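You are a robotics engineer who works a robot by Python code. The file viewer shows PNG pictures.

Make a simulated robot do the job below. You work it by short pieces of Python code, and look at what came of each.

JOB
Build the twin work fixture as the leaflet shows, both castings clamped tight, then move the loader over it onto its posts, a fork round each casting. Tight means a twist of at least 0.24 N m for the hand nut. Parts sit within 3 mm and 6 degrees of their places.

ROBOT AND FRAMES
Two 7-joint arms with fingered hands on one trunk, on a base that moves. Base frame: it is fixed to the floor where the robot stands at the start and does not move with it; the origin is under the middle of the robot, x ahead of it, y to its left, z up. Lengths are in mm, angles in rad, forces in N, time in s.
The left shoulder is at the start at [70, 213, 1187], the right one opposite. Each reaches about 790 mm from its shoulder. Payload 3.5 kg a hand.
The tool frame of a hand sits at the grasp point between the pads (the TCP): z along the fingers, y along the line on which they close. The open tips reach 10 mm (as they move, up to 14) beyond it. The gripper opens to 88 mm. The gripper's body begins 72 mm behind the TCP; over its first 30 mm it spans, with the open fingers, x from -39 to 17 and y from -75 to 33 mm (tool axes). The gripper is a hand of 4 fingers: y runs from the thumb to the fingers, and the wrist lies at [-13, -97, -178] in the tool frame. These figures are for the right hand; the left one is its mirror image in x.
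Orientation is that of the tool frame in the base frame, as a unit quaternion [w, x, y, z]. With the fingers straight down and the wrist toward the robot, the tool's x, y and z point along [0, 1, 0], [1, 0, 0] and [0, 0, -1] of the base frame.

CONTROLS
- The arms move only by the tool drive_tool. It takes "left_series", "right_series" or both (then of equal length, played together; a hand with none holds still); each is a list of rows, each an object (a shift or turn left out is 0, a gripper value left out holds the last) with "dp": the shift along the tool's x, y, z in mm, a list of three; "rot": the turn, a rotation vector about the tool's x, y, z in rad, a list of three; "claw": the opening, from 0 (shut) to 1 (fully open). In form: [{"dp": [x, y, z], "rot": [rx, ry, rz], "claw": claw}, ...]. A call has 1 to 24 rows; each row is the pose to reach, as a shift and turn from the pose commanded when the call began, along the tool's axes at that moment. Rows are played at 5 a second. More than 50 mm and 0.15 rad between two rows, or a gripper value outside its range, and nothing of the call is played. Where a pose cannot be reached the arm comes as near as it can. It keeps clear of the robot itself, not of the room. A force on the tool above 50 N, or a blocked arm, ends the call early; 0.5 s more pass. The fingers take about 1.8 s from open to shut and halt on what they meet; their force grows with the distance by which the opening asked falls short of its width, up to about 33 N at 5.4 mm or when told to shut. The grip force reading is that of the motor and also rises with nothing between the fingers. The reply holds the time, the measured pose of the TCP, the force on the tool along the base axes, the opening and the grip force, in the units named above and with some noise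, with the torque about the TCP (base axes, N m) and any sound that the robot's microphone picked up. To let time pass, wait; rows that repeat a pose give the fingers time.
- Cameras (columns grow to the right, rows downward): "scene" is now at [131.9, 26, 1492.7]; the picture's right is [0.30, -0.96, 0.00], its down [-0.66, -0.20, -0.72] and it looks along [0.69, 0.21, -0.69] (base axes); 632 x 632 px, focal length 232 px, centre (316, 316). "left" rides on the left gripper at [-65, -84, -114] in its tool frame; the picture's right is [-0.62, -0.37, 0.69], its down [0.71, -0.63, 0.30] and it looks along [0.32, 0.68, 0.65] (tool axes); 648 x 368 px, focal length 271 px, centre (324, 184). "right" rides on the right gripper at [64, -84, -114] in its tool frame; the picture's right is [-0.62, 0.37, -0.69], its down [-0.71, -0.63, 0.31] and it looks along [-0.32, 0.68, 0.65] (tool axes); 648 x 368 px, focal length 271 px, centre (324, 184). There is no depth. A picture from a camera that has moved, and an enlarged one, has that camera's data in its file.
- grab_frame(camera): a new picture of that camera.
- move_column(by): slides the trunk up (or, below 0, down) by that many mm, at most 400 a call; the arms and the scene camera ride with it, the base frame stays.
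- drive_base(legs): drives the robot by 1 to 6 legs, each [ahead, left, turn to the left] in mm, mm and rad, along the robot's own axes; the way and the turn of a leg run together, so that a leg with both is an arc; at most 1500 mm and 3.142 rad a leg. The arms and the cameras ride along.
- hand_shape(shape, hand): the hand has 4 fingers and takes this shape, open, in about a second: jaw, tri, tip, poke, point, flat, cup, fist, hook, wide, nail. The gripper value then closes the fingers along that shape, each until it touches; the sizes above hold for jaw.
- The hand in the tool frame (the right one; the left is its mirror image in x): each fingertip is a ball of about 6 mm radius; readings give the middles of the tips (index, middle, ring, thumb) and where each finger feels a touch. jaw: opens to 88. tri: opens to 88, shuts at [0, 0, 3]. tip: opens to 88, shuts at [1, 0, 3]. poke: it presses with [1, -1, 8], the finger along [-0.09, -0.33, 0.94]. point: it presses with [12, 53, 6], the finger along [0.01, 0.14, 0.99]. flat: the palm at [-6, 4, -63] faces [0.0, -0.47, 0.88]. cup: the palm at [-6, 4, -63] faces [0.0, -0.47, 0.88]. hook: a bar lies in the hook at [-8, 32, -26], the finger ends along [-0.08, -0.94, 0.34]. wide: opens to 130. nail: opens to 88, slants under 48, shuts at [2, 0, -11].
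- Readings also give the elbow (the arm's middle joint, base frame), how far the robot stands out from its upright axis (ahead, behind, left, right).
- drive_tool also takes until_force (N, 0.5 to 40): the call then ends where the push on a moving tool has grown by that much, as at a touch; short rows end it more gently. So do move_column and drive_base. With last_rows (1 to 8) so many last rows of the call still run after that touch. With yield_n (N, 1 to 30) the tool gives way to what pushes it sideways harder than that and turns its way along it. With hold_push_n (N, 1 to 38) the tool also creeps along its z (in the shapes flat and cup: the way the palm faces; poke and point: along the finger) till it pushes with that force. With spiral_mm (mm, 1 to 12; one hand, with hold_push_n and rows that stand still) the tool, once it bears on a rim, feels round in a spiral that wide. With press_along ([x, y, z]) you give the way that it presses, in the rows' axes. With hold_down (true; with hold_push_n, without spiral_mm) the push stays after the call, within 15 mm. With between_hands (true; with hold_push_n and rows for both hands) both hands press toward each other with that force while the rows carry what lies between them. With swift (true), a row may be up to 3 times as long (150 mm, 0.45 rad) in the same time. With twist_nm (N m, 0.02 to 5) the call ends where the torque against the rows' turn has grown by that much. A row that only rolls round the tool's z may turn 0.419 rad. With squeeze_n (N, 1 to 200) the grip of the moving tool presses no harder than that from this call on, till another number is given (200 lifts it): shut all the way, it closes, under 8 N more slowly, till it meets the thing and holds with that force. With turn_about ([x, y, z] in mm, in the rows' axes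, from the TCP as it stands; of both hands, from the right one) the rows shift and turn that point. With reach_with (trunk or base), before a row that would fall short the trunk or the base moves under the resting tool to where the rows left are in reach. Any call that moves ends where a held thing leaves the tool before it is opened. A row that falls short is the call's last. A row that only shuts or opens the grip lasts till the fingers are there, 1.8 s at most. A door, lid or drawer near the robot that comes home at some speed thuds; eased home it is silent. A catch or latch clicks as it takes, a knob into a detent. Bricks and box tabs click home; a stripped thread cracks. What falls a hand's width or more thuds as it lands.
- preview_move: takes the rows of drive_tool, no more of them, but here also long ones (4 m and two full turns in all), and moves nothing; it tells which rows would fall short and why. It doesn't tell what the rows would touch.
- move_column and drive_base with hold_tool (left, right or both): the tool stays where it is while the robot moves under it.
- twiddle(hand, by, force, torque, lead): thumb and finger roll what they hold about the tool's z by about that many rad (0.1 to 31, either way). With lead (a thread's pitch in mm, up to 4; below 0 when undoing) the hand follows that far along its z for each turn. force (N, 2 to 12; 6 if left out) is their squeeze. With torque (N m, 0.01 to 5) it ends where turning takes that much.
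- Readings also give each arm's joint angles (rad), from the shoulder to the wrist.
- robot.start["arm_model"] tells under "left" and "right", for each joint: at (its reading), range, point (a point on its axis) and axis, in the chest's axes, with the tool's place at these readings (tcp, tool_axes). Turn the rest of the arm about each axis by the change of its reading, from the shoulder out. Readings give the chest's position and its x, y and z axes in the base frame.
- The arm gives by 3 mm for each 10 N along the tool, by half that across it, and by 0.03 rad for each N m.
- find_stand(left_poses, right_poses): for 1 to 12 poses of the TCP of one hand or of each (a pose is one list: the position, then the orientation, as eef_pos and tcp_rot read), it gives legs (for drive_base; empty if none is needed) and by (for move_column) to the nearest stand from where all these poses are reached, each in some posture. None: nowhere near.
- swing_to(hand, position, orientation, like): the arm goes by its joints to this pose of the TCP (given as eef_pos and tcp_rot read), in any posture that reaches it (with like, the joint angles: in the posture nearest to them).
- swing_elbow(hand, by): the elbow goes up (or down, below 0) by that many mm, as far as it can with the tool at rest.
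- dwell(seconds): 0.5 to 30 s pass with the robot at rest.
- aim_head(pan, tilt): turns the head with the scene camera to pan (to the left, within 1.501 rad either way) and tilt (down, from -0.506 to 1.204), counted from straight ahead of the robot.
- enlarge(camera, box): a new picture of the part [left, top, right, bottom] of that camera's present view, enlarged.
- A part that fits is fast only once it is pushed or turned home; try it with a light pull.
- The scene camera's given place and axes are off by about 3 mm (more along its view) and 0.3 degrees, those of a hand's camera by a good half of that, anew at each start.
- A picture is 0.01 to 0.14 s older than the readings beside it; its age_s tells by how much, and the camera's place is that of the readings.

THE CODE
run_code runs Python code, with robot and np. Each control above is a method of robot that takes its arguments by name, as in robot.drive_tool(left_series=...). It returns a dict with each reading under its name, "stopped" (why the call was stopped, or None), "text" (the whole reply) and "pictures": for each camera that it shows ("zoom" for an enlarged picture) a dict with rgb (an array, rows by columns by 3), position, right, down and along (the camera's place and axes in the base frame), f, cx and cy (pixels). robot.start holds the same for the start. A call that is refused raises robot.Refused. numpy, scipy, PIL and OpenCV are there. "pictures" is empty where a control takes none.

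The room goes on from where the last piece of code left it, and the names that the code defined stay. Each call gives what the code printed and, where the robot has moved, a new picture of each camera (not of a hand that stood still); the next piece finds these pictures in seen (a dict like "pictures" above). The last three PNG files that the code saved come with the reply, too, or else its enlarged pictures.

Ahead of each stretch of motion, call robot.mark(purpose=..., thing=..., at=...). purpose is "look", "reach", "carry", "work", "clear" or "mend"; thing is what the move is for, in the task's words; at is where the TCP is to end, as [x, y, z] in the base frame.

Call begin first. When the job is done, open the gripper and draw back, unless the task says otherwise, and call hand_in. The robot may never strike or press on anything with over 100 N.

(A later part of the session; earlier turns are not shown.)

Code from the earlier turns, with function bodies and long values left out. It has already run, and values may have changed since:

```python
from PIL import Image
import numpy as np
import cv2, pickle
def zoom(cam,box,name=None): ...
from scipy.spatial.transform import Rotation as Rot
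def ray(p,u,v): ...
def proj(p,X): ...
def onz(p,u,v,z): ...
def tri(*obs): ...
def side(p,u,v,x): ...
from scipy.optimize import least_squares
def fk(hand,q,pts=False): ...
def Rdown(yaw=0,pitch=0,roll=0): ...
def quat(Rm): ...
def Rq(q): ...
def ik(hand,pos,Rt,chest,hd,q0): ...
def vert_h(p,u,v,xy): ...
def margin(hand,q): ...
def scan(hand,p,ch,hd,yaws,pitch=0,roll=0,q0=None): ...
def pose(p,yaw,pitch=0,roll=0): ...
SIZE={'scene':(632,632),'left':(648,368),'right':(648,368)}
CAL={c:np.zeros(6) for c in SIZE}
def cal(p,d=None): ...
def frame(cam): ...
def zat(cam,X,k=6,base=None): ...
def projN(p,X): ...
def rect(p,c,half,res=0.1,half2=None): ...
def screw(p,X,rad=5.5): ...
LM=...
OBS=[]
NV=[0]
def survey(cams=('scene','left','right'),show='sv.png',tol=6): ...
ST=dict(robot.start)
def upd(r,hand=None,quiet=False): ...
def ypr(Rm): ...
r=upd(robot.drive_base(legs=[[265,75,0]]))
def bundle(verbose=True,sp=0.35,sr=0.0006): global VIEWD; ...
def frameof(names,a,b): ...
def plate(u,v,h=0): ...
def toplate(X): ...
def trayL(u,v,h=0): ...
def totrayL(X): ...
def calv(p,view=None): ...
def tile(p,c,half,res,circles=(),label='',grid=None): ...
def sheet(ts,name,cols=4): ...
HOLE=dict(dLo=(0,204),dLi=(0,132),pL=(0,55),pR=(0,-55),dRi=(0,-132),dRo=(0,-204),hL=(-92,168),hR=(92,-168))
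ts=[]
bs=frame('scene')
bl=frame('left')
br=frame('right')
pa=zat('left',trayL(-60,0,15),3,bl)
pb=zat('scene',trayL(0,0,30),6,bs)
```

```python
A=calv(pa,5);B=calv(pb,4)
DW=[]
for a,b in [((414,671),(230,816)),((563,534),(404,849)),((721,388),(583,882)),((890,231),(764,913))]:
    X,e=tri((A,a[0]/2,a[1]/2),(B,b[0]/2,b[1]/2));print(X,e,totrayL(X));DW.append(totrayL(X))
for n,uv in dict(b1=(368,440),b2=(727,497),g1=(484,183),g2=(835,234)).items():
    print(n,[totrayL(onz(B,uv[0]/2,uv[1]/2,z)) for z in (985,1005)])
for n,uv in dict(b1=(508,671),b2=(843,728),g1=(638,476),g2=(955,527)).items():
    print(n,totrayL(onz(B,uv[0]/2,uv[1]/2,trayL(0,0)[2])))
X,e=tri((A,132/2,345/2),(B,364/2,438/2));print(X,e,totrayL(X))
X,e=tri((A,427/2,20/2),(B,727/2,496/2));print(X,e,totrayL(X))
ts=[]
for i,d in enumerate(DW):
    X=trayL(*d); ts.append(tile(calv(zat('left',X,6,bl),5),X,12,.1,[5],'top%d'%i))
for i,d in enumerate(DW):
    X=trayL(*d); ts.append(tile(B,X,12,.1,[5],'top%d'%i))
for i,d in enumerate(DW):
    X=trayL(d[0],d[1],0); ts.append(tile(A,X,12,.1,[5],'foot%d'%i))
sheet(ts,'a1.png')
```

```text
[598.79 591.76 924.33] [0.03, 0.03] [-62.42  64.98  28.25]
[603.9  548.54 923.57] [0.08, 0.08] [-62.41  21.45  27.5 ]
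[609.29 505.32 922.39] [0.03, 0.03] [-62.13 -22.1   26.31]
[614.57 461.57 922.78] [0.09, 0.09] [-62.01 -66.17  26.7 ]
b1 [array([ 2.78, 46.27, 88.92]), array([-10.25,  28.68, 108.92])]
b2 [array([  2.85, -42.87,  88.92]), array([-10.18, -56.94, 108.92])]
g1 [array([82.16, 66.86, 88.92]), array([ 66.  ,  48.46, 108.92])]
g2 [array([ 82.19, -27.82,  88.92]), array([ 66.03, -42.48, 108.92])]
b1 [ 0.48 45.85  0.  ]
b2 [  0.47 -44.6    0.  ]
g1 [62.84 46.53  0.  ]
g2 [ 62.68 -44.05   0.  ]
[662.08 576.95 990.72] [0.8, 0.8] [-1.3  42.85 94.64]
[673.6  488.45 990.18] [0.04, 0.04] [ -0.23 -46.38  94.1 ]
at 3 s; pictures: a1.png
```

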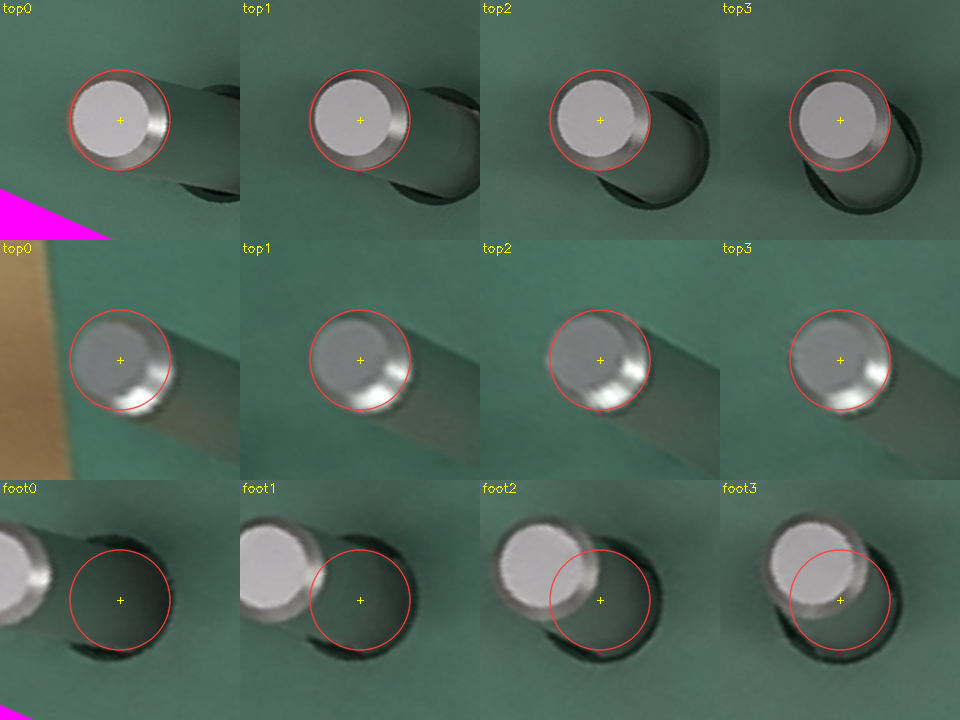

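```python
from scipy.spatial.transform import Slerp
def cur(hand): return np.array(ST[hand+'_eef_pos'],float),Rq(ST[hand+'_tcp_rot'])
def plan(hand,wps,v=200,vend=60,acc=500,fillet=35,w=0.65,start=None,n=None):
    """wps: (pos,R[,claw]); returns poses at 5 Hz on a rounded path"""
    p0,R0=start or cur(hand)
    P=[p0]+[np.array(a[0],float) for a in wps];Rs=[R0]
    for a in wps: Rs.append(Rs[-1] if a[1] is None else a[1])
    ang=[np.linalg.norm(Rot.from_matrix(Rs[i].T@Rs[i+1]).as_rotvec()) for i in range(len(wps))]
    seg=[max(np.linalg.norm(P[i+1]-P[i]),ang[i]*v/w,1e-3) for i in range(len(wps))]
    S=np.r_[0,np.cumsum(seg)];P=np.array(P);sl=Slerp(S,Rot.from_matrix(Rs))
    lin=lambda s:np.array([np.interp(s,S,P[:,k]) for k in range(3)])
    def pos(s):
        for i in range(1,len(S)-1):
            f=min(fillet,seg[i-1]/2,seg[i]/2)
            if abs(s-S[i])<f:
                t=(s-S[i]+f)/(2*f);return (1-t)**2*lin(S[i]-f)+2*t*(1-t)*P[i]+t*t*lin(S[i]+f)
        return lin(s)
    ss=np.linspace(0,S[-1],600);vv=np.minimum(v,np.minimum(np.sqrt(40**2+2*acc*ss),np.sqrt((vend/2)**2+1.0*acc*(S[-1]-ss))))
    tt=np.r_[0,np.cumsum(np.diff(ss)/(vv[1:]+vv[:-1])*2)]
    n=n or max(1,int(np.ceil(tt[-1]/0.2)))
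    out=[]
    for k in range(1,n+1):
        s=min(np.interp(k/n*tt[-1],tt,ss),S[-1]);i=min(max(np.searchsorted(S,s-1e-6)-1,0),len(wps)-1)
        c=None
        for j in range(i+1):
            if len(wps[j])>2 and wps[j][2] is not None: c=wps[j][2]
        out.append((pos(s),sl([s])[0].as_matrix(),c))
    return out
def rows(hand,poses,start=None):
    p0,R0=start or cur(hand);o=[]
    for p,Rm,c in poses:
        r={'dp':[float(x) for x in R0.T@(p-p0)],'rot':[float(x) for x in Rot.from_matrix(R0.T@Rm).as_rotvec()]}
        if c is not None: r['claw']=float(c)
        o.append(r)
    return o
# ---- world model as points
def cyl(c,r,h,step=3):
    a=np.linspace(0,2*np.pi,max(8,int(2*np.pi*r/step)),endpoint=False);z=np.linspace(0,h,max(2,int(h/step)+1))
    pts=[np.array(c)+[r*np.cos(x),r*np.sin(x),zz] for x in a for zz in z]
    return np.array(pts+[np.array(c)+[0,0,h]])
def boxp(c,size,yaw,step=5):
    g=np.stack(np.meshgrid(*[np.linspace(-s/2,s/2,max(2,int(s/step)+1)) for s in size],indexing='ij'),-1).reshape(-1,3)
    g=g[(np.abs(np.abs(g)-np.array(size)/2)<1e-6).any(1)]
    return Rot.from_euler('z',yaw,degrees=True).apply(g)+np.array(c)+[0,0,size[2]/2]
TH=np.degrees(frameof(['bl','bml','bmr','br','fl','fml','fmr','fr'],['bl','fl'],['br','fr'])[1]);print(TH)
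W={}
W['studL']=cyl(plate(-62,168),5,106);W['studR']=cyl(plate(62,-168),5,106)
for n,u,v,r_,h in [('b1',0,45,10,82),('b2',0,-45,10,82),('g1',62,45,12,101),('g2',62,-45,12,101)]:
    W[n]=np.vstack([cyl(trayL(u,v),r_,h),cyl(trayL(u,v,h),5,13)])
for i,v in enumerate((66,22,-22,-66)): W['d%d'%i]=cyl(trayL(-62,v),5,28)
W['castA']=cyl([700,700,880],48,92);W['castB']=cyl([975,725,880],48,92)
W['load']=np.vstack([boxp([900,195,880],(62,440,35),TH),cyl([900,195,915],32,70)])
def handboxes(hand,opening):
    h=opening/2
    B=[([-31,-h-13,-20],[12,h+15,9]),([-39,-max(46,h+15),-72],[20,max(36,h+22),-20]),([-39,-75,-102],[20,35,-72]),([-50,-135,-190],[25,0,-102]),([20,-105,-140],[84,-68,-98])]
    B=[(np.array(a,float),np.array(b,float)) for a,b in B]
    if hand=='left': B=[(np.array([-b[0],a[1],a[2]]),np.array([-a[0],b[1],b[2]])) for a,b in B]
    return B
def clear(hand,poses,opening,skip=(),start=None,held=None,verbose=True):
    p0,R0=start or cur(hand);pp=[(p0,R0)]+[(a[0],a[1]) for a in poses];res={}
    for i in range(1,len(pp)):
        sl=Slerp([0,1],Rot.from_matrix([pp[i-1][1],pp[i][1]]))
        for t in (.25,.5,.75,1):
            p=pp[i-1][0]*(1-t)+pp[i][0]*t;Rm=sl([t])[0].as_matrix()
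            for n,pts in W.items():
                if n in skip: continue
                l=(pts-p)@Rm
                for k,(a,b) in enumerate(handboxes(hand,opening)+([(np.array(held[0]),np.array(held[1]))] if held else [])):
                    e=np.maximum(a-l,l-b);d=np.where(e.max(1)>0,np.linalg.norm(np.maximum(e,0),axis=1),e.max(1)).min()
                    if n not in res or d<res[n][0]: res[n]=(round(float(d),1),i,k)
    out={n:x for n,x in res.items() if x[0]<25}
    if verbose: print('clearance (mm,row,box)',out)
    return out
def prev(**kw):
    r=robot.preview_move(**{h+'_series':rows(h,ps) for h,ps in kw.items()});print('preview:',r['text']);return r
def go(hand,poses,quiet=False,**kw):
    assert len(poses)<=24,len(poses)
    return upd(robot.drive_tool(**{hand+'_series':rows(hand,poses)},**kw),hand,quiet)
robot.mark(purpose='reach',thing='dowel',at=[float(x) for x in trayL(-62,-66,23)])
r=upd(robot.hand_shape(shape='tri',hand='left'),'left');print(r['left_fingertips'])
p=robot.enlarge(camera='left',box=[200,130,440,360])
p=robot.enlarge(camera='scene',box=[70,225,200,330])
```

```text
6.747077036800037
left pos [ 641.1  488.  1203.3] ypr [-0.16 -0.08 -0.08] F [0.3, 0.6, 0.8] M [-0.02, 0.01, -0.02] w 86.2 gf 0.1
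[[-7.0, 49.1, 2.5], [6.9, 49.9, 3.5], [21.8, -6.8, -42.1], [-0.4, -49.8, 1.9]]
at 4 s; pictures: scene, 135_zoom.png, 136_zoom.png
```

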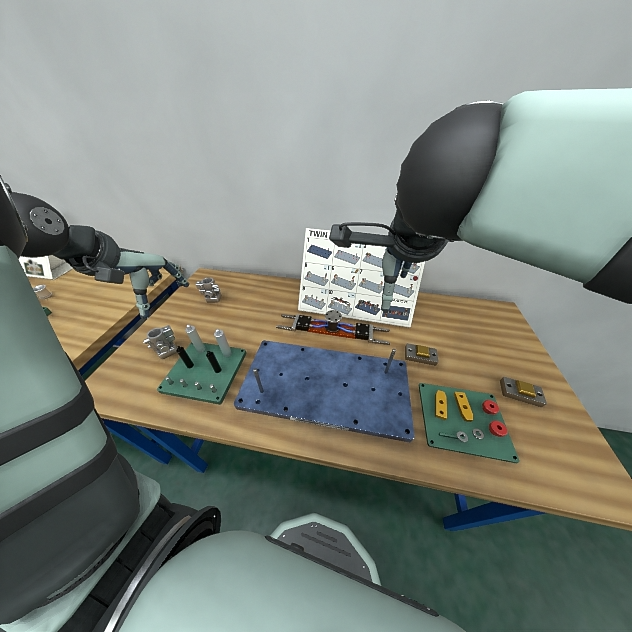

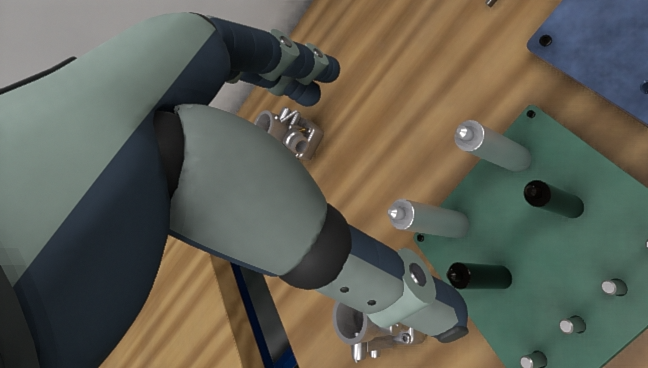

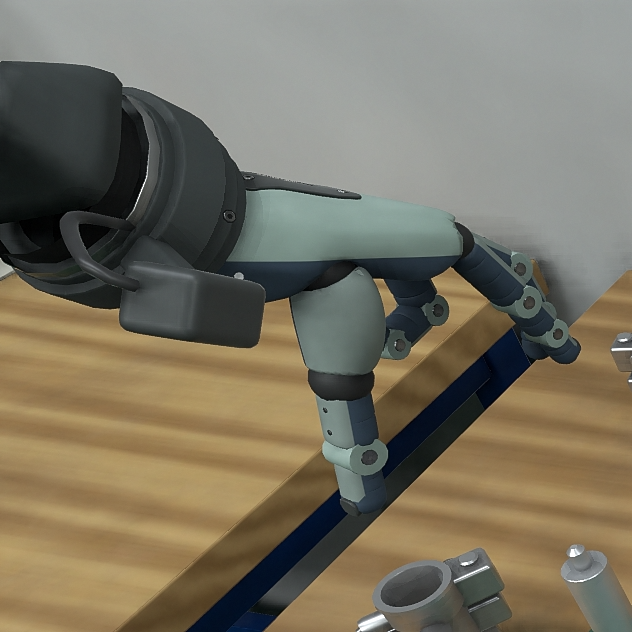

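```python
G=trayL(-62,-66,23)
pl=plan('left',[(G+[-12,-5,130],Rdown(-50),0.3),(G+[0,0,32],Rdown(-53))])
pr=plan('right',[([790,-290,1090],Rdown(-4))])
n=max(len(pl),len(pr));print(len(pl),len(pr))
pl=plan('left',[(G+[-12,-5,130],Rdown(-50),0.3),(G+[0,0,32],Rdown(-53))],n=n)
pr=plan('right',[([790,-290,1090],Rdown(-4))],n=n)
clear('left',pl,30);prev(left=pl,right=pr)
st=(G+[0,0,32],Rdown(-53));clear('left',plan('left',[(G,None)],start=st),30,start=st,skip=['d3'])
for nm,uv,yaw in [('dLi',(0,132),-80),('dLi',(0,132),-95),('dLo',(0,204),-35),('dRi',(0,-132),-45),('dRo',(0,-204),-45)]:
    X=plate(*uv,18);st=(X+[0,0,60],Rdown(yaw));print(nm,end=' ');clear('left',plan('left',[(X,None)],start=st),25,start=st)
    prev(left=[(G,Rdown(-53),None),(X+[0,0,100],Rdown(yaw),None),(X,Rdown(yaw),None)])
```

```text
12 13
clearance (mm,row,box) {'b2': (15.1, 13, 1), 'd2': (18.7, 13, 0), 'd3': (18.0, 13, 0)}
preview: every row is in reach
left fingertips at the last pose, as now bent (base frame): [[639.0, 417.0, 949.0], [650.0, 425.0, 948.0], [627.0, 479.0, 993.0], [585.0, 501.0, 950.0]]
right fingertips at the last pose, as now bent (base frame): [[838.0, -290.0, 1088.0], [838.0, -304.0, 1087.0], [837.0, -318.0, 1090.0], [739.0, -288.0, 1089.0]]
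clearance (mm,row,box) {'b2': (15.1, 1, 1), 'd2': (5.2, 2, 0)}
dLi clearance (mm,row,box) {}
preview: every row is in reach
left fingertips at the last pose, as now bent (base frame): [[718.0, 255.0, 916.0], [732.0, 256.0, 915.0], [735.0, 315.0, 960.0], [707.0, 353.0, 917.0]]
dLi clearance (mm,row,box) {}
preview: every row is in reach
left fingertips at the last pose, as now bent (base frame): [[705.0, 256.0, 916.0], [719.0, 254.0, 915.0], [737.0, 309.0, 960.0], [720.0, 354.0, 917.0]]
dLo clearance (mm,row,box) {}
preview: every row is in reach
left fingertips at the last pose, as now bent (base frame): [[744.0, 342.0, 916.0], [752.0, 353.0, 915.0], [714.0, 397.0, 960.0], [666.0, 404.0, 917.0]]
dRi clearance (mm,row,box) {}
preview: every row is in reach
left fingertips at the last pose, as now bent (base frame): [[777.0, 3.0, 916.0], [788.0, 12.0, 915.0], [757.0, 62.0, 960.0], [712.0, 77.0, 917.0]]
dRo clearance (mm,row,box) {'studR': (23.2, 4, 3)}
preview: left hand would fall short: row 2, 3 (row 2: the arm would meet the robot's body; short by 51.0 mm and 0.017 rad; another posture of the arm reaches the last pose; with reach_with the robot looks for a place from which the rows are in reach)
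left fingertips at the last pose, as now bent (base frame): [[786.0, -69.0, 916.0], [796.0, -60.0, 915.0], [766.0, -10.0, 960.0], [720.0, 6.0, 917.0]]
at 4 s; pictures: scene
```

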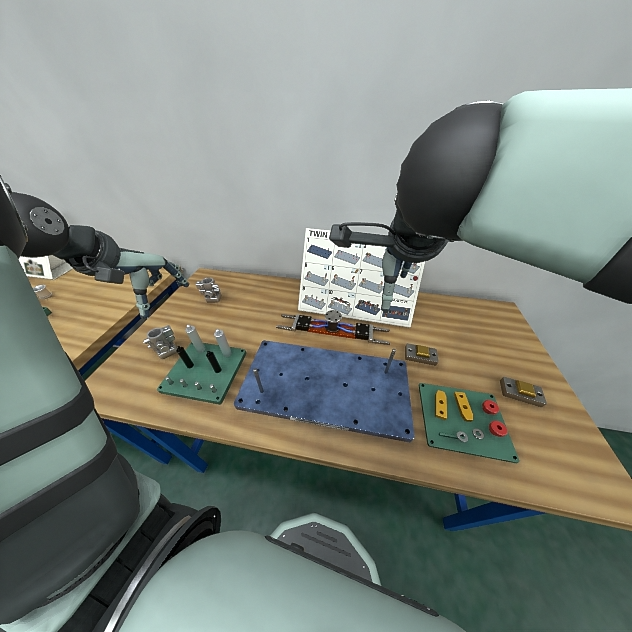

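```python
robot.mark(purpose='reach',thing='dowel',at=[float(x) for x in G])
r=upd(robot.drive_tool(left_series=rows('left',pl),right_series=rows('right',pr)))
print(r['left_fingertips'],r['chest position'],r['left_joint angles'])
survey(tol=6);bundle()
```

```text
left pos [614.4 462.9 950.1] ypr [-53.06   0.07  -0.14] F [0.6, -1.0, 0.7] M [-0.02, 0.02, -0.02] w 27.6 gf 0.1
right pos [ 788.8 -291.1 1088.8] ypr [-3.97 -0.09  0.24] F [0.3, 0.2, 0.4] M [0.0, 0.0, 0.0] w 87.6 gf 0.0
{"left joints allow a turn about the tool's z of": [2.269, -1.745], "right joints allow a turn about the tool's z of": [1.92, -2.443]}
[[-7.2, 18.5, 2.9], [7.0, 19.7, 3.1], [21.4, -6.5, -45.5], [0.3, -20.1, 2.1]] [264.3, 75.1, 1186.6] [2.34, 0.414, -0.991, 1.988, -1.185, -0.358, -1.482]
scene [-1.16  3.29 -2.36] [-0.09 -0.03 -0.08] +- [0.94 1.32 1.23]
left [-1.67  0.21 -0.02] [-0.14 -0.09 -0.05] +- [1.13 0.78 1.16]
right [-1.68  1.34 -3.03] [-0.08 -0.14 -0.1 ] +- [1.19 1.   1.22]
z [901.75 897.99 887.5 ] [1.57 1.59 1.62] rms px 0.5261508014570313 rms mm 0.15505663552732699
worst [(70, 'bmr', [-0.5, 1.51]), (2, 'bml', [-0.25, -0.22]), (69, 'bml', [0.17, -0.26]), (33, 'bmr', [0.09, 0.29])]
views [[ 0.01 -0.02  0.21  0.11  0.02  0.06]
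 [-0.26  0.04 -0.02 -0.01 -0.32  0.09]
 [-0.06  0.43 -0.24 -0.8  -0.07 -0.31]
 [-0.04  0.   -0.06 -0.03  0.    0.05]
 [ 0.05  0.18  0.23 -0.87 -0.05 -0.28]
 [-0.06  0.15 -0.05 -0.14 -0.07 -0.05]]
at 7 s; pictures: scene, right, left, sv.png
```

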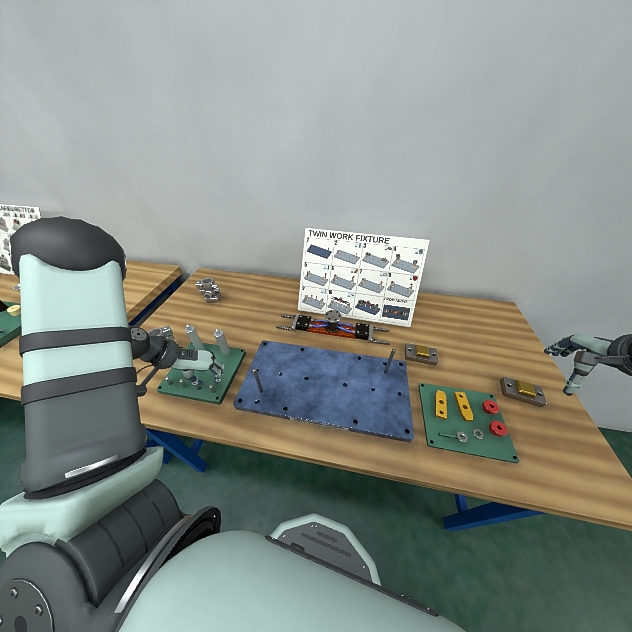

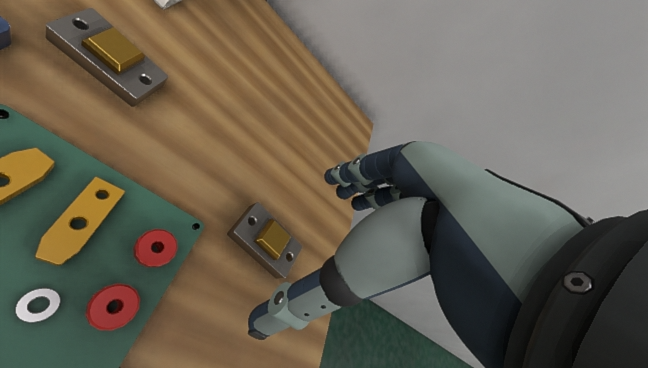

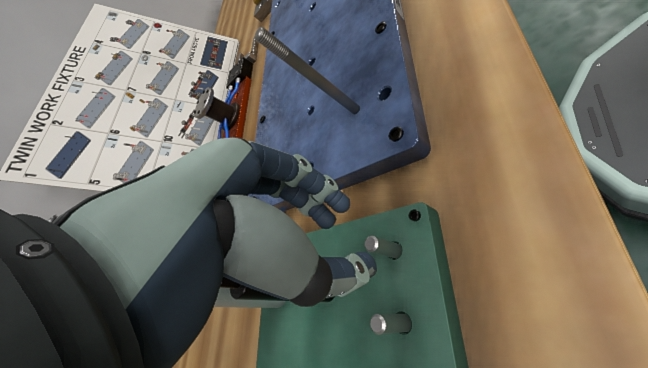

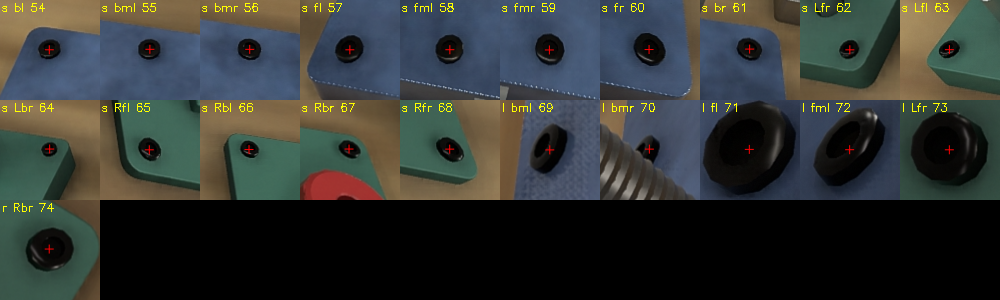

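```python
OBS.pop(69);bundle(False)
def tips(hand):
    p,Rm=cur(hand);return [p+Rm@np.array(t) for t in ST[hand+'_fingertips']]
def draw(p,pts=(),balls=(),lines=(),scale=1,col=(255,40,40)):
    im=cv2.resize(p['rgb'],None,fx=scale,fy=scale,interpolation=cv2.INTER_CUBIC)
    P16=lambda X:((projN(p,X)*scale-0.5)*16).round().astype(np.int32)
    for X in pts:
        u,v=P16(X);cv2.line(im,(u-64,v),(u+64,v),(255,255,0),1,cv2.LINE_AA,4);cv2.line(im,(u,v-64),(u,v+64),(255,255,0),1,cv2.LINE_AA,4)
    L=list(lines)
    for X,r_ in balls:
        d=X-p['position'];d/=np.linalg.norm(d);a=np.cross(d,[0,0.3,1]);a/=np.linalg.norm(a);b=np.cross(d,a)
        L.append(np.array([X+r_*(a*np.cos(t)+b*np.sin(t)) for t in np.linspace(0,2*np.pi,40)]))
    for l in L: cv2.polylines(im,[P16(np.array(l))],False,col,1,cv2.LINE_AA,4)
    return im
def circ(c,r,Rm=np.eye(3)): return np.array([np.array(c)+r*(Rm[:,0]*np.cos(t)+Rm[:,1]*np.sin(t)) for t in np.linspace(0,2*np.pi,49)])
def save(im,n): Image.fromarray(im).save(n)
tl=tips('left');tr=tips('right')
a=cal(zat('left',(tl[0]+tl[3])/2,3.5));b=cal(zat('right',tr[1],6));c=cal(zat('right',tr[3],6))
d=trayL(-62,-66,28)
ims=[draw(a,balls=[(t,6) for t in tl],lines=[circ(d,4),circ(trayL(-62,-66,0),6)]),draw(b,balls=[(t,6) for t in tr]),draw(c,balls=[(t,6) for t in tr])]
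e=cal(zat('scene',tl[3],6));ims.append(draw(e,balls=[(t,6) for t in tl],lines=[circ(d,4)])[130:500])
sheet(ims,'a1.png',2)
l1=zoom('scene',[298,224,368,294]);l2=zoom('scene',[360,230,430,300]);l3=zoom('scene',[296,260,366,330]);l4=zoom('scene',[352,262,422,332])
sheet([l1['rgb'],l2['rgb'],l3['rgb'],l4['rgb']],'a2.png',2)
bs=frame('scene');MID={}
for n,X in dict(castB=[975,725,930],nest1=[915,-85,895],nest2=[863,-350,895],trayR=[745,-200,890],load=[900,195,920],loadL=[880,350,900],loadR=[920,30,900]).items():
    MID[n]=zat('scene',X,6,bs)
print(NV)
```

```text
[9]
at 7 s; pictures: a1.png, a2.png
```

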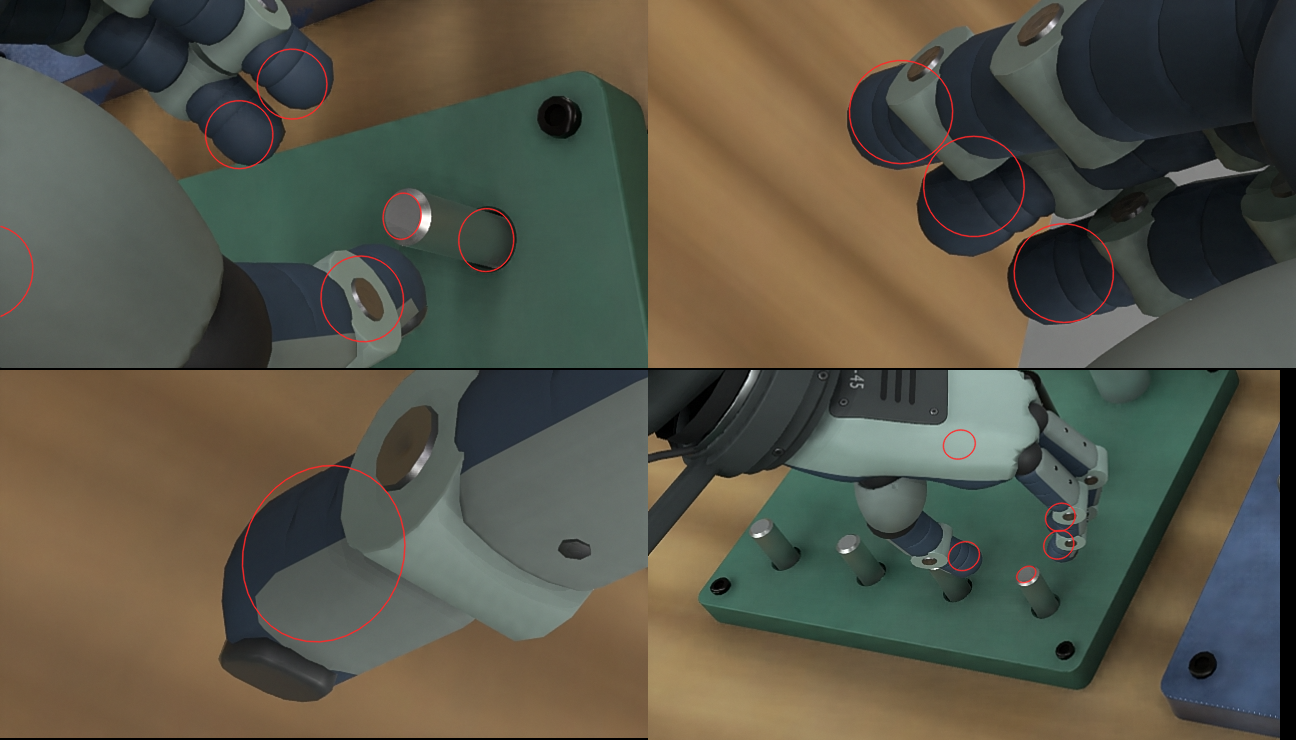

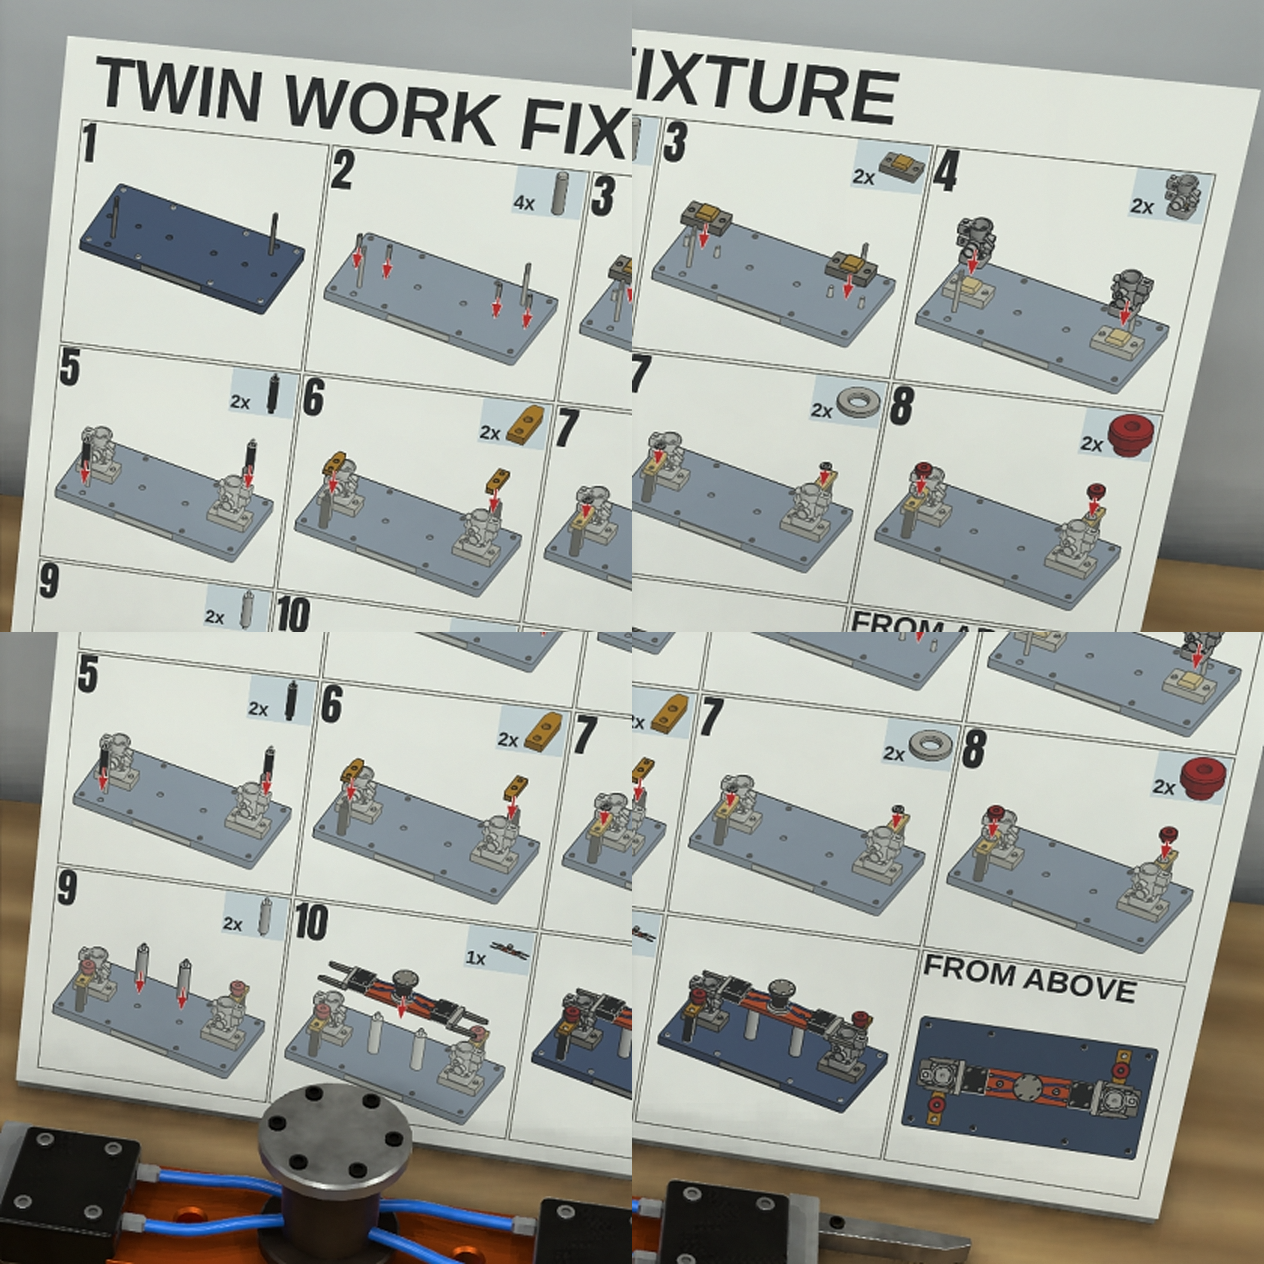

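```python
G=trayL(-62,-66,22);print(G)
ps=plan('left',[(G,Rdown(-53))],v=120)
ps+=[(G,Rdown(-53),0.0)]
r=go('left',ps,squeeze_n=18);print(r['text'])
a=cal(zat('left',G,4));tl=tips('left')
e=cal(zat('scene',G,6))
L=[circ(trayL(-62,-66,28),4),circ(trayL(-62,-66,0),6)]
sheet([draw(a,balls=[(t,6) for t in tl],lines=L),draw(e,balls=[(t,6) for t in tl],lines=L)[130:500]],'a1.png',2)
```

```text
[612.15 463.01 918.89]
left pos [614.2 462.1 920.2] ypr [-53.17   0.25   0.04] F [3.2, -0.1, 0.7] M [-0.04, -0.11, 0.0] w 2.1 gf 17.5
{'left_touch': [[-4.8, 2.3, 3.3], [4.6, 6.5, 5.7], None, [-1.9, -1.4, 0.8]], "left joints allow a turn about the tool's z of": [2.269, -1.396]}
clock: 10.6
left_eef_pos: [614.2, 462.1, 920.2]
left_tcp_rot: [0.002, 0.949, 0.316, 0.001]
left_wrist_force: [3.2, -0.1, 0.7]
left_moment: [-0.04, -0.11, 0.0]
left_grip_width: 2.1
left_finger_force: 17.5
left_shape: tri
left_fingertips: [[-6.8, 1.5, 1.8], [6.4, 6.7, 5.2], [20.8, -6.2, -51.2], [-3.0, -4.9, 0.9]]
left_touch: [[-4.8, 2.3, 3.3], [4.6, 6.5, 5.7], -, [-1.9, -1.4, 0.8]]
left_joint angles: [2.264, 0.463, -0.935, 1.97, -1.162, -0.297, -1.531]
left_elbow: [537.0, 440.1, 1334.2]
right_eef_pos: [788.7, -291.0, 1089.5]
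right_tcp_rot: [-0.003, 0.731, 0.682, 0.0]
right_wrist_force: [-0.5, -0.1, -1.3]
right_moment: [0.01, 0.0, 0.04]
right_grip_width: 87.6
right_finger_force: 0.0
right_shape: jaw
right_fingertips: [[4.9, 48.6, 2.4], [-8.6, 50.1, 2.4], [-24.4, 50.2, 0.3], [0.1, -50.1, 1.5]]
right_joint angles: [2.738, 0.894, 0.401, 1.806, 0.81, -0.126, -0.735]
right_elbow: [430.5, -361.1, 1353.4]
left joints allow a turn about the tool's z of: [2.269, -1.396]
trunk travel left (down, up): [-750.0, 90.0]
robot x, y, heading: [260.6, 77.0, -0.001]
stands out: [592.0, 265.0, 554.0, 512.0]
chest position: [265.1, 76.0, 1186.4]
chest axes: [[1.0, -0.0015, -0.0034], [0.0015, 1.0, -0.0003], [0.0034, 0.0003, 1.0]]
head pan, tilt: [0.3, 0.761]
at 11 s; pictures: scene, left, a1.png
```

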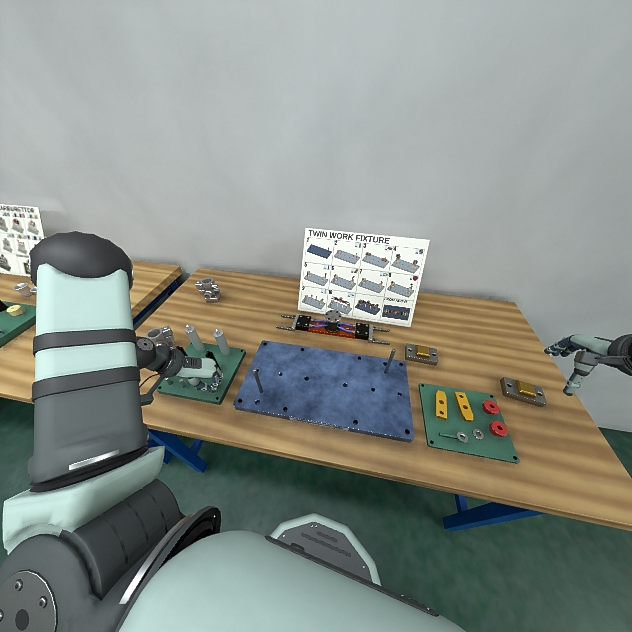

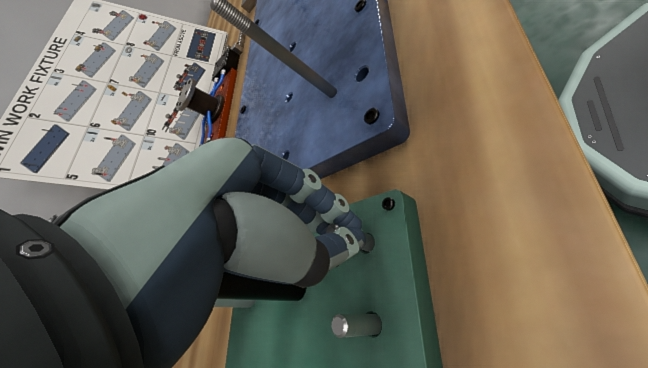

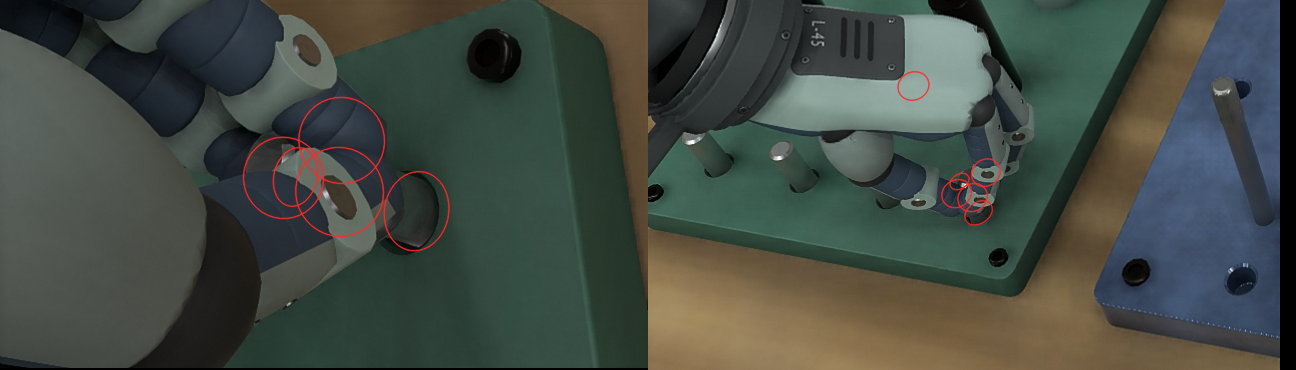

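```python
a=cal(zat('left',G+[0,0,-5],6));e=cal(zat('scene',G,12))
sheet([draw(a,scale=2),draw(e,scale=1.2)],'a1.png',1)
Lf=LM['Lfr'];a2=zat('left',Lf,6);print(screw(a2,Lf),proj(cal(a2),Lf))
print(r['pictures']['left']['position'],a2['position'],r['pictures']['left']['age_s'])
```

```text
(np.float64(1.875179291709296), 303.06046407853637, 188.05026455026453, np.float64(51.8897560317761)) [321.79 186.16]
Traceback (most recent call last):
  File "code21", line 5, in <module>
    print(r['pictures']['left']['position'],a2['position'],r['pictures']['left']['age_s'])
          ~~~~~~~~~~~~~^^^^^^^^
KeyError: 'left'
at 11 s; pictures: a1.png
```

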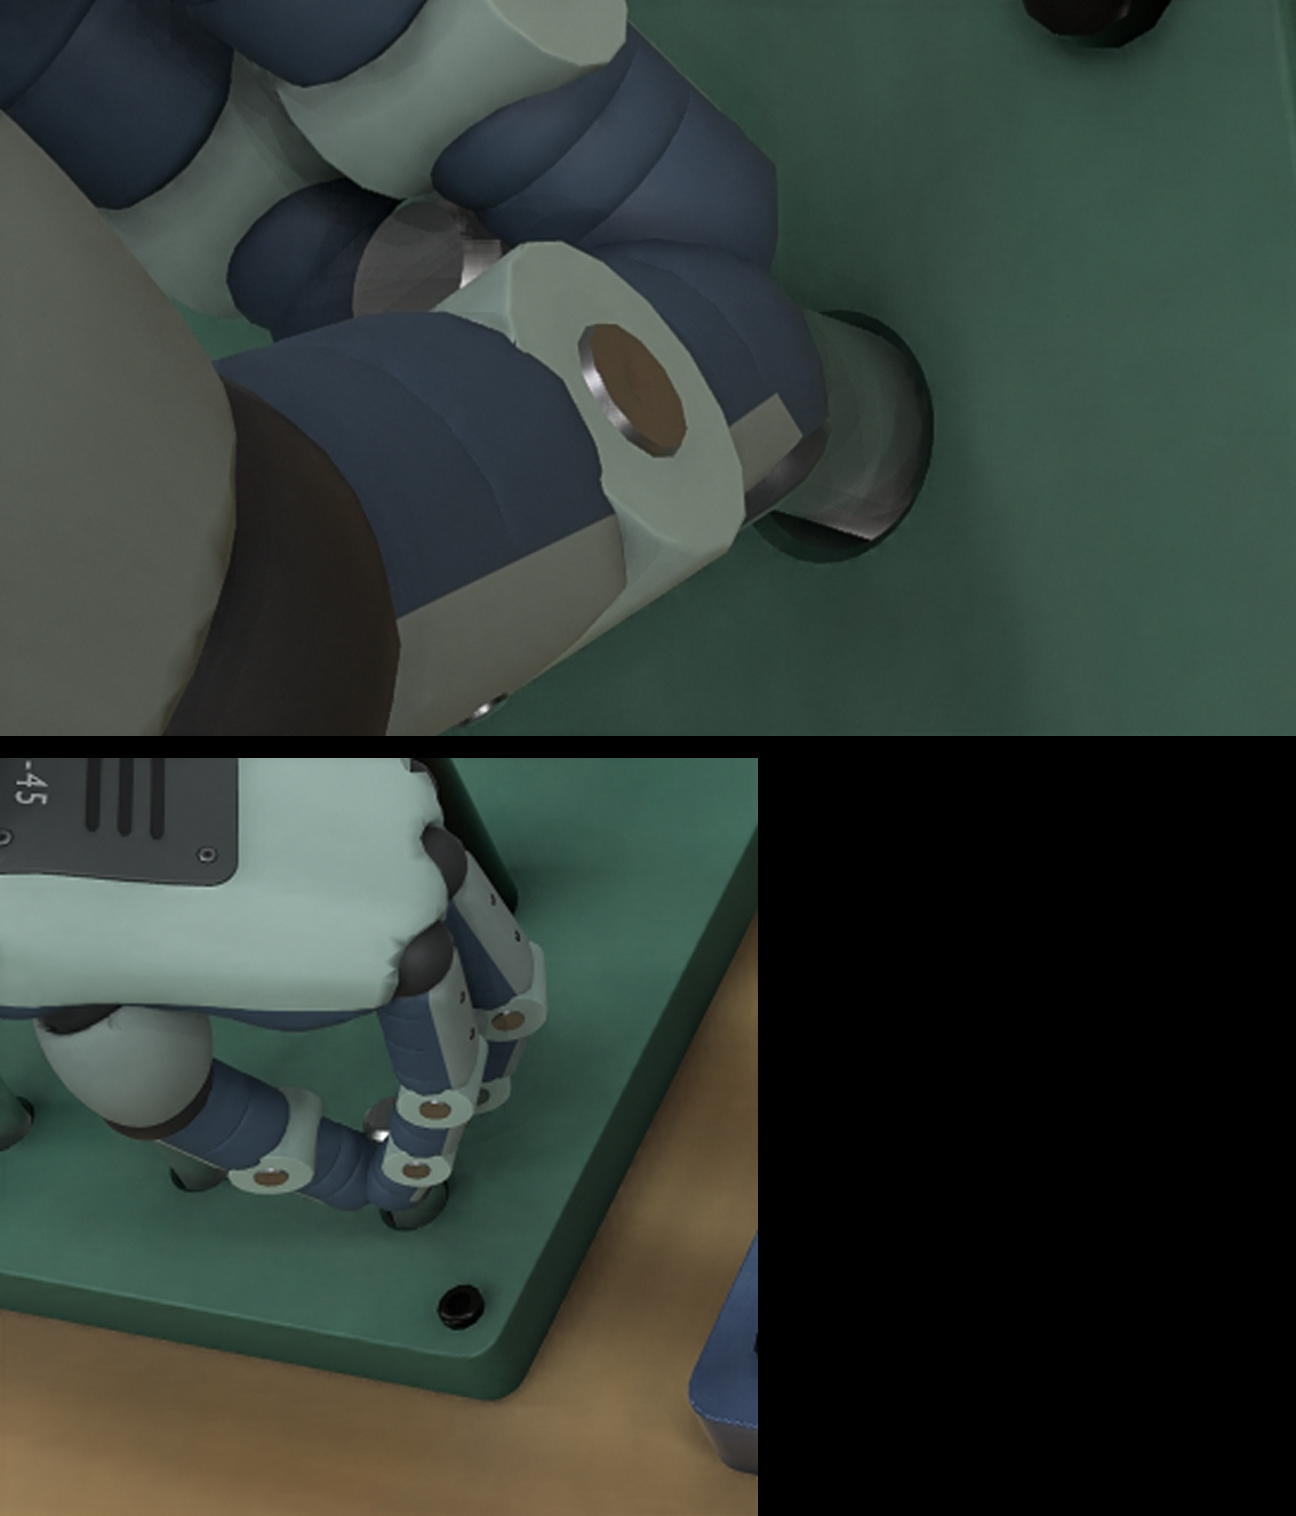

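```python
X,er=tri((a,408/2,262/2),(e,381/1.2,(1116-758)/1.2));print(X,er,totrayL(X))
p,Rm=cur('left');print('top in tool',Rm.T@(X-p))
X2=onz(a,408/2,262/2,trayL(0,0,28)[2]);print(X2,totrayL(X2),Rm.T@(X2-p))
X3=onz(a,842/2,436/2,trayL(0,0,0)[2]);print('hole',X3,totrayL(X3),Rm.T@(X3-p))
print('cam in tool',Rm.T@(a2['position']-p))
n0=len(OBS);survey(cams=('left',));
for o in OBS[n0:]:
    q=cal(o['p']);X=LM[o['n']];print(o['n'],onz(q,*o['uv'],X[2])-X,(np.array(o['uv'])-proj(q,X))/q['f']*1000,np.linalg.norm(X-q['position']))
r=upd(robot.dwell(seconds=0.5),'left');print(r['left_fingertips'],r['left_joint angles'])
```

```text
[613.88 460.3  928.57] [0.72, 0.72] [-60.6  -68.89  31.68]
top in tool [-1.33  1.28 -8.37]
[618.29 459.47 924.89] [-56.31 -70.24  28.  ] [ 1.7   4.58 -4.67]
hole [613.48 463.24 896.89] [-60.65 -65.93   0.  ] [ 0.09 -1.45 23.31]
cam in tool [ -65.74  -83.27 -114.21]
bml [ 6.41 -2.32  0.  ] [-7.82  1.29] 393.5180503131473
bmr [ 7.06 -7.51  0.  ] [-5.88 -2.78] 525.8194657428179
fl [ 2.53 -1.04  0.  ] [-11.     0.18] 198.2010636313931
Lfr [ 2.13 -0.12  0.  ] [-11.5    1.15] 167.47191473693908
left pos [612.1 460.6 920.4] ypr [-53.17   0.33  -0.11] F [0.9, 0.0, 0.2] M [0.0, -0.02, 0.02] w 2.0 gf 12.6
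{'left_mean force': [2.18, -0.09, -0.36], 'left_touch': [None, [7.0, 3.9, 4.0], None, [-2.3, -1.9, 1.3]], 'right_mean force': [0.09, -0.11, 0.22]}
[[-6.0, 0.6, 2.1], [10.2, 6.1, 4.4], [20.8, -6.1, -53.8], [-3.7, -5.2, 0.9]] [2.264, 0.463, -0.935, 1.972, -1.162, -0.298, -1.531]
at 11 s; pictures: scene, sv.png
```

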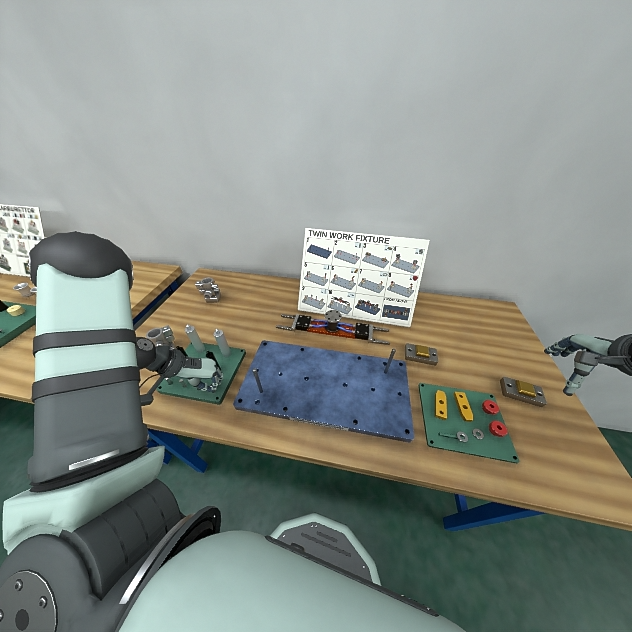

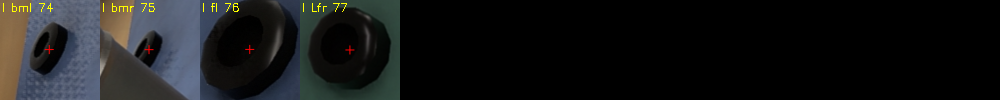

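```python
del OBS[n0:]
def fkw(hand,r):
    p,Rm=fk(hand,np.array(r[hand+'_joint angles']));A_=np.array(r['chest axes']).T
    return np.array(r['chest position'])+A_@p,A_@Rm
print(fkw('left',r)[0],r['left_eef_pos'],r['chest position'],r['right_eef_pos'])
print(fkw('left',robot.start)[0],robot.start['left_eef_pos'])
def pnp(cam,show=None,verbose=True,tol=9):
    """pose correction of the present view from the landmarks"""
    n0=len(OBS);survey(cams=(cam,),show=show,tol=tol);ob=OBS[n0:];del OBS[n0:]
    def f(d):
        e=[]
        for o in ob:
            q=cal(o['p'],CAL[cam]+d);X=LM[o['n']];z=(X-q['position'])@q['along']
            e+=list((proj(q,X)-o['uv'])/np.hypot(.4,.12*q['f']/z))
        return np.r_[e,d[:3]/1.5,d[3:]/0.004]
    s=least_squares(f,np.zeros(6),x_scale=[1,1,1,.002,.002,.002],loss='soft_l1',f_scale=2)
    if verbose: print([o['n'] for o in ob],s.x[:3],s.x[3:]*1000,'res',f(s.x)[:-6].round(1))
    return s.x
d=pnp('left');b=frame('left');print(b['position'],cal(b,CAL['left']+d)['position']-cal(b)['position'])
a=cal(zat('left',G+[0,0,-5],6));e=cal(zat('scene',G,12))
sheet([draw(a,scale=1),draw(e,scale=.6)],'a1.png',2)
```

```text
[611.12 461.07 921.78] [612.1, 460.6, 920.4] [264.6, 75.7, 1186.4] [788.2, -291.3, 1089.7]
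[ 378.16  412.6  1202.94] [380.1, 413.2, 1204.0]
['bml', 'bmr', 'fl', 'fml', 'Lfr'] [ 0.36 -0.75 -0.42] [-3.02  0.01  0.36] res [ 0.7 -3.  -1.1  2.3  0.2  0.8  0.7 -0.9 -0.6  0.2]
[ 510.1  489.2 1032.7] [-0.69 -0.57  0.26]
at 11 s; pictures: a1.png
```

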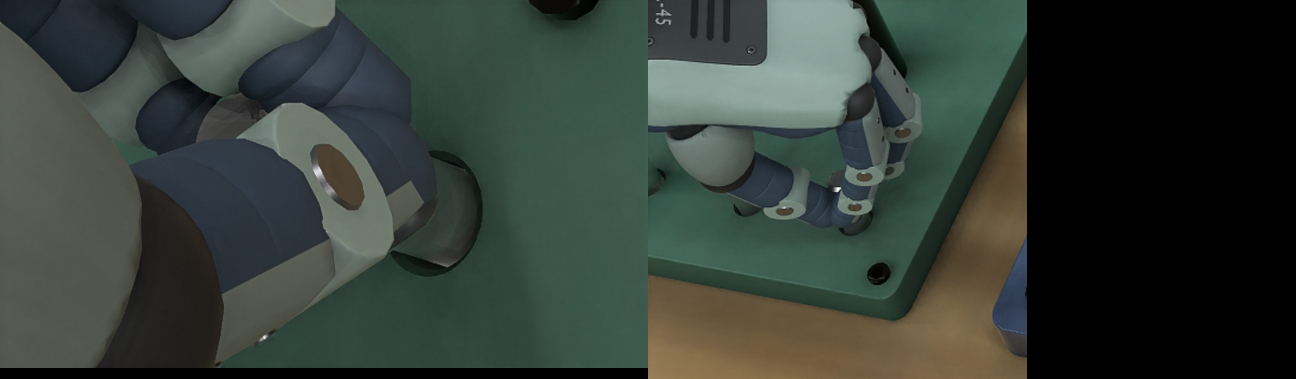

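```python
robot.mark(purpose='mend',thing='dowel',at=[float(x) for x in G])
p,Rm=cur('left')
G=trayL(-62,-66,21)
r=go('left',[(p,Rm,0.22),(G,Rdown(-53),0.22),(G,Rdown(-53),0.22)]);print(r['left_fingertips'])
def inhand(hand,X):
    p,Rm=cur(hand);return Rm.T@(np.array(X)-p)
a=cal(zat('left',G+[0,0,-5],6));e=cal(zat('scene',G,12))
L=[circ(trayL(-62,-66,28),4),circ(trayL(-62,-66,0),6)]
sheet([draw(a,lines=L),draw(e,lines=L,scale=.6)],'a1.png',2)
print(inhand('left',trayL(-62,-66,28)))
```

```text
left pos [612.6 463.9 918.6] ypr [-52.55  -0.36   0.  ] F [0.1, -0.7, 0.1] M [-0.04, 0.0, -0.02] w 20.2 gf 0.1
{"left joints allow a turn about the tool's z of": [2.269, -1.396]}
[[-6.8, 15.3, 3.8], [6.6, 16.0, 2.8], [21.3, -6.1, -46.2], [0.4, -16.1, 1.3]]
[-0.9   0.39 -6.29]
at 13 s; pictures: scene, left, a1.png
```

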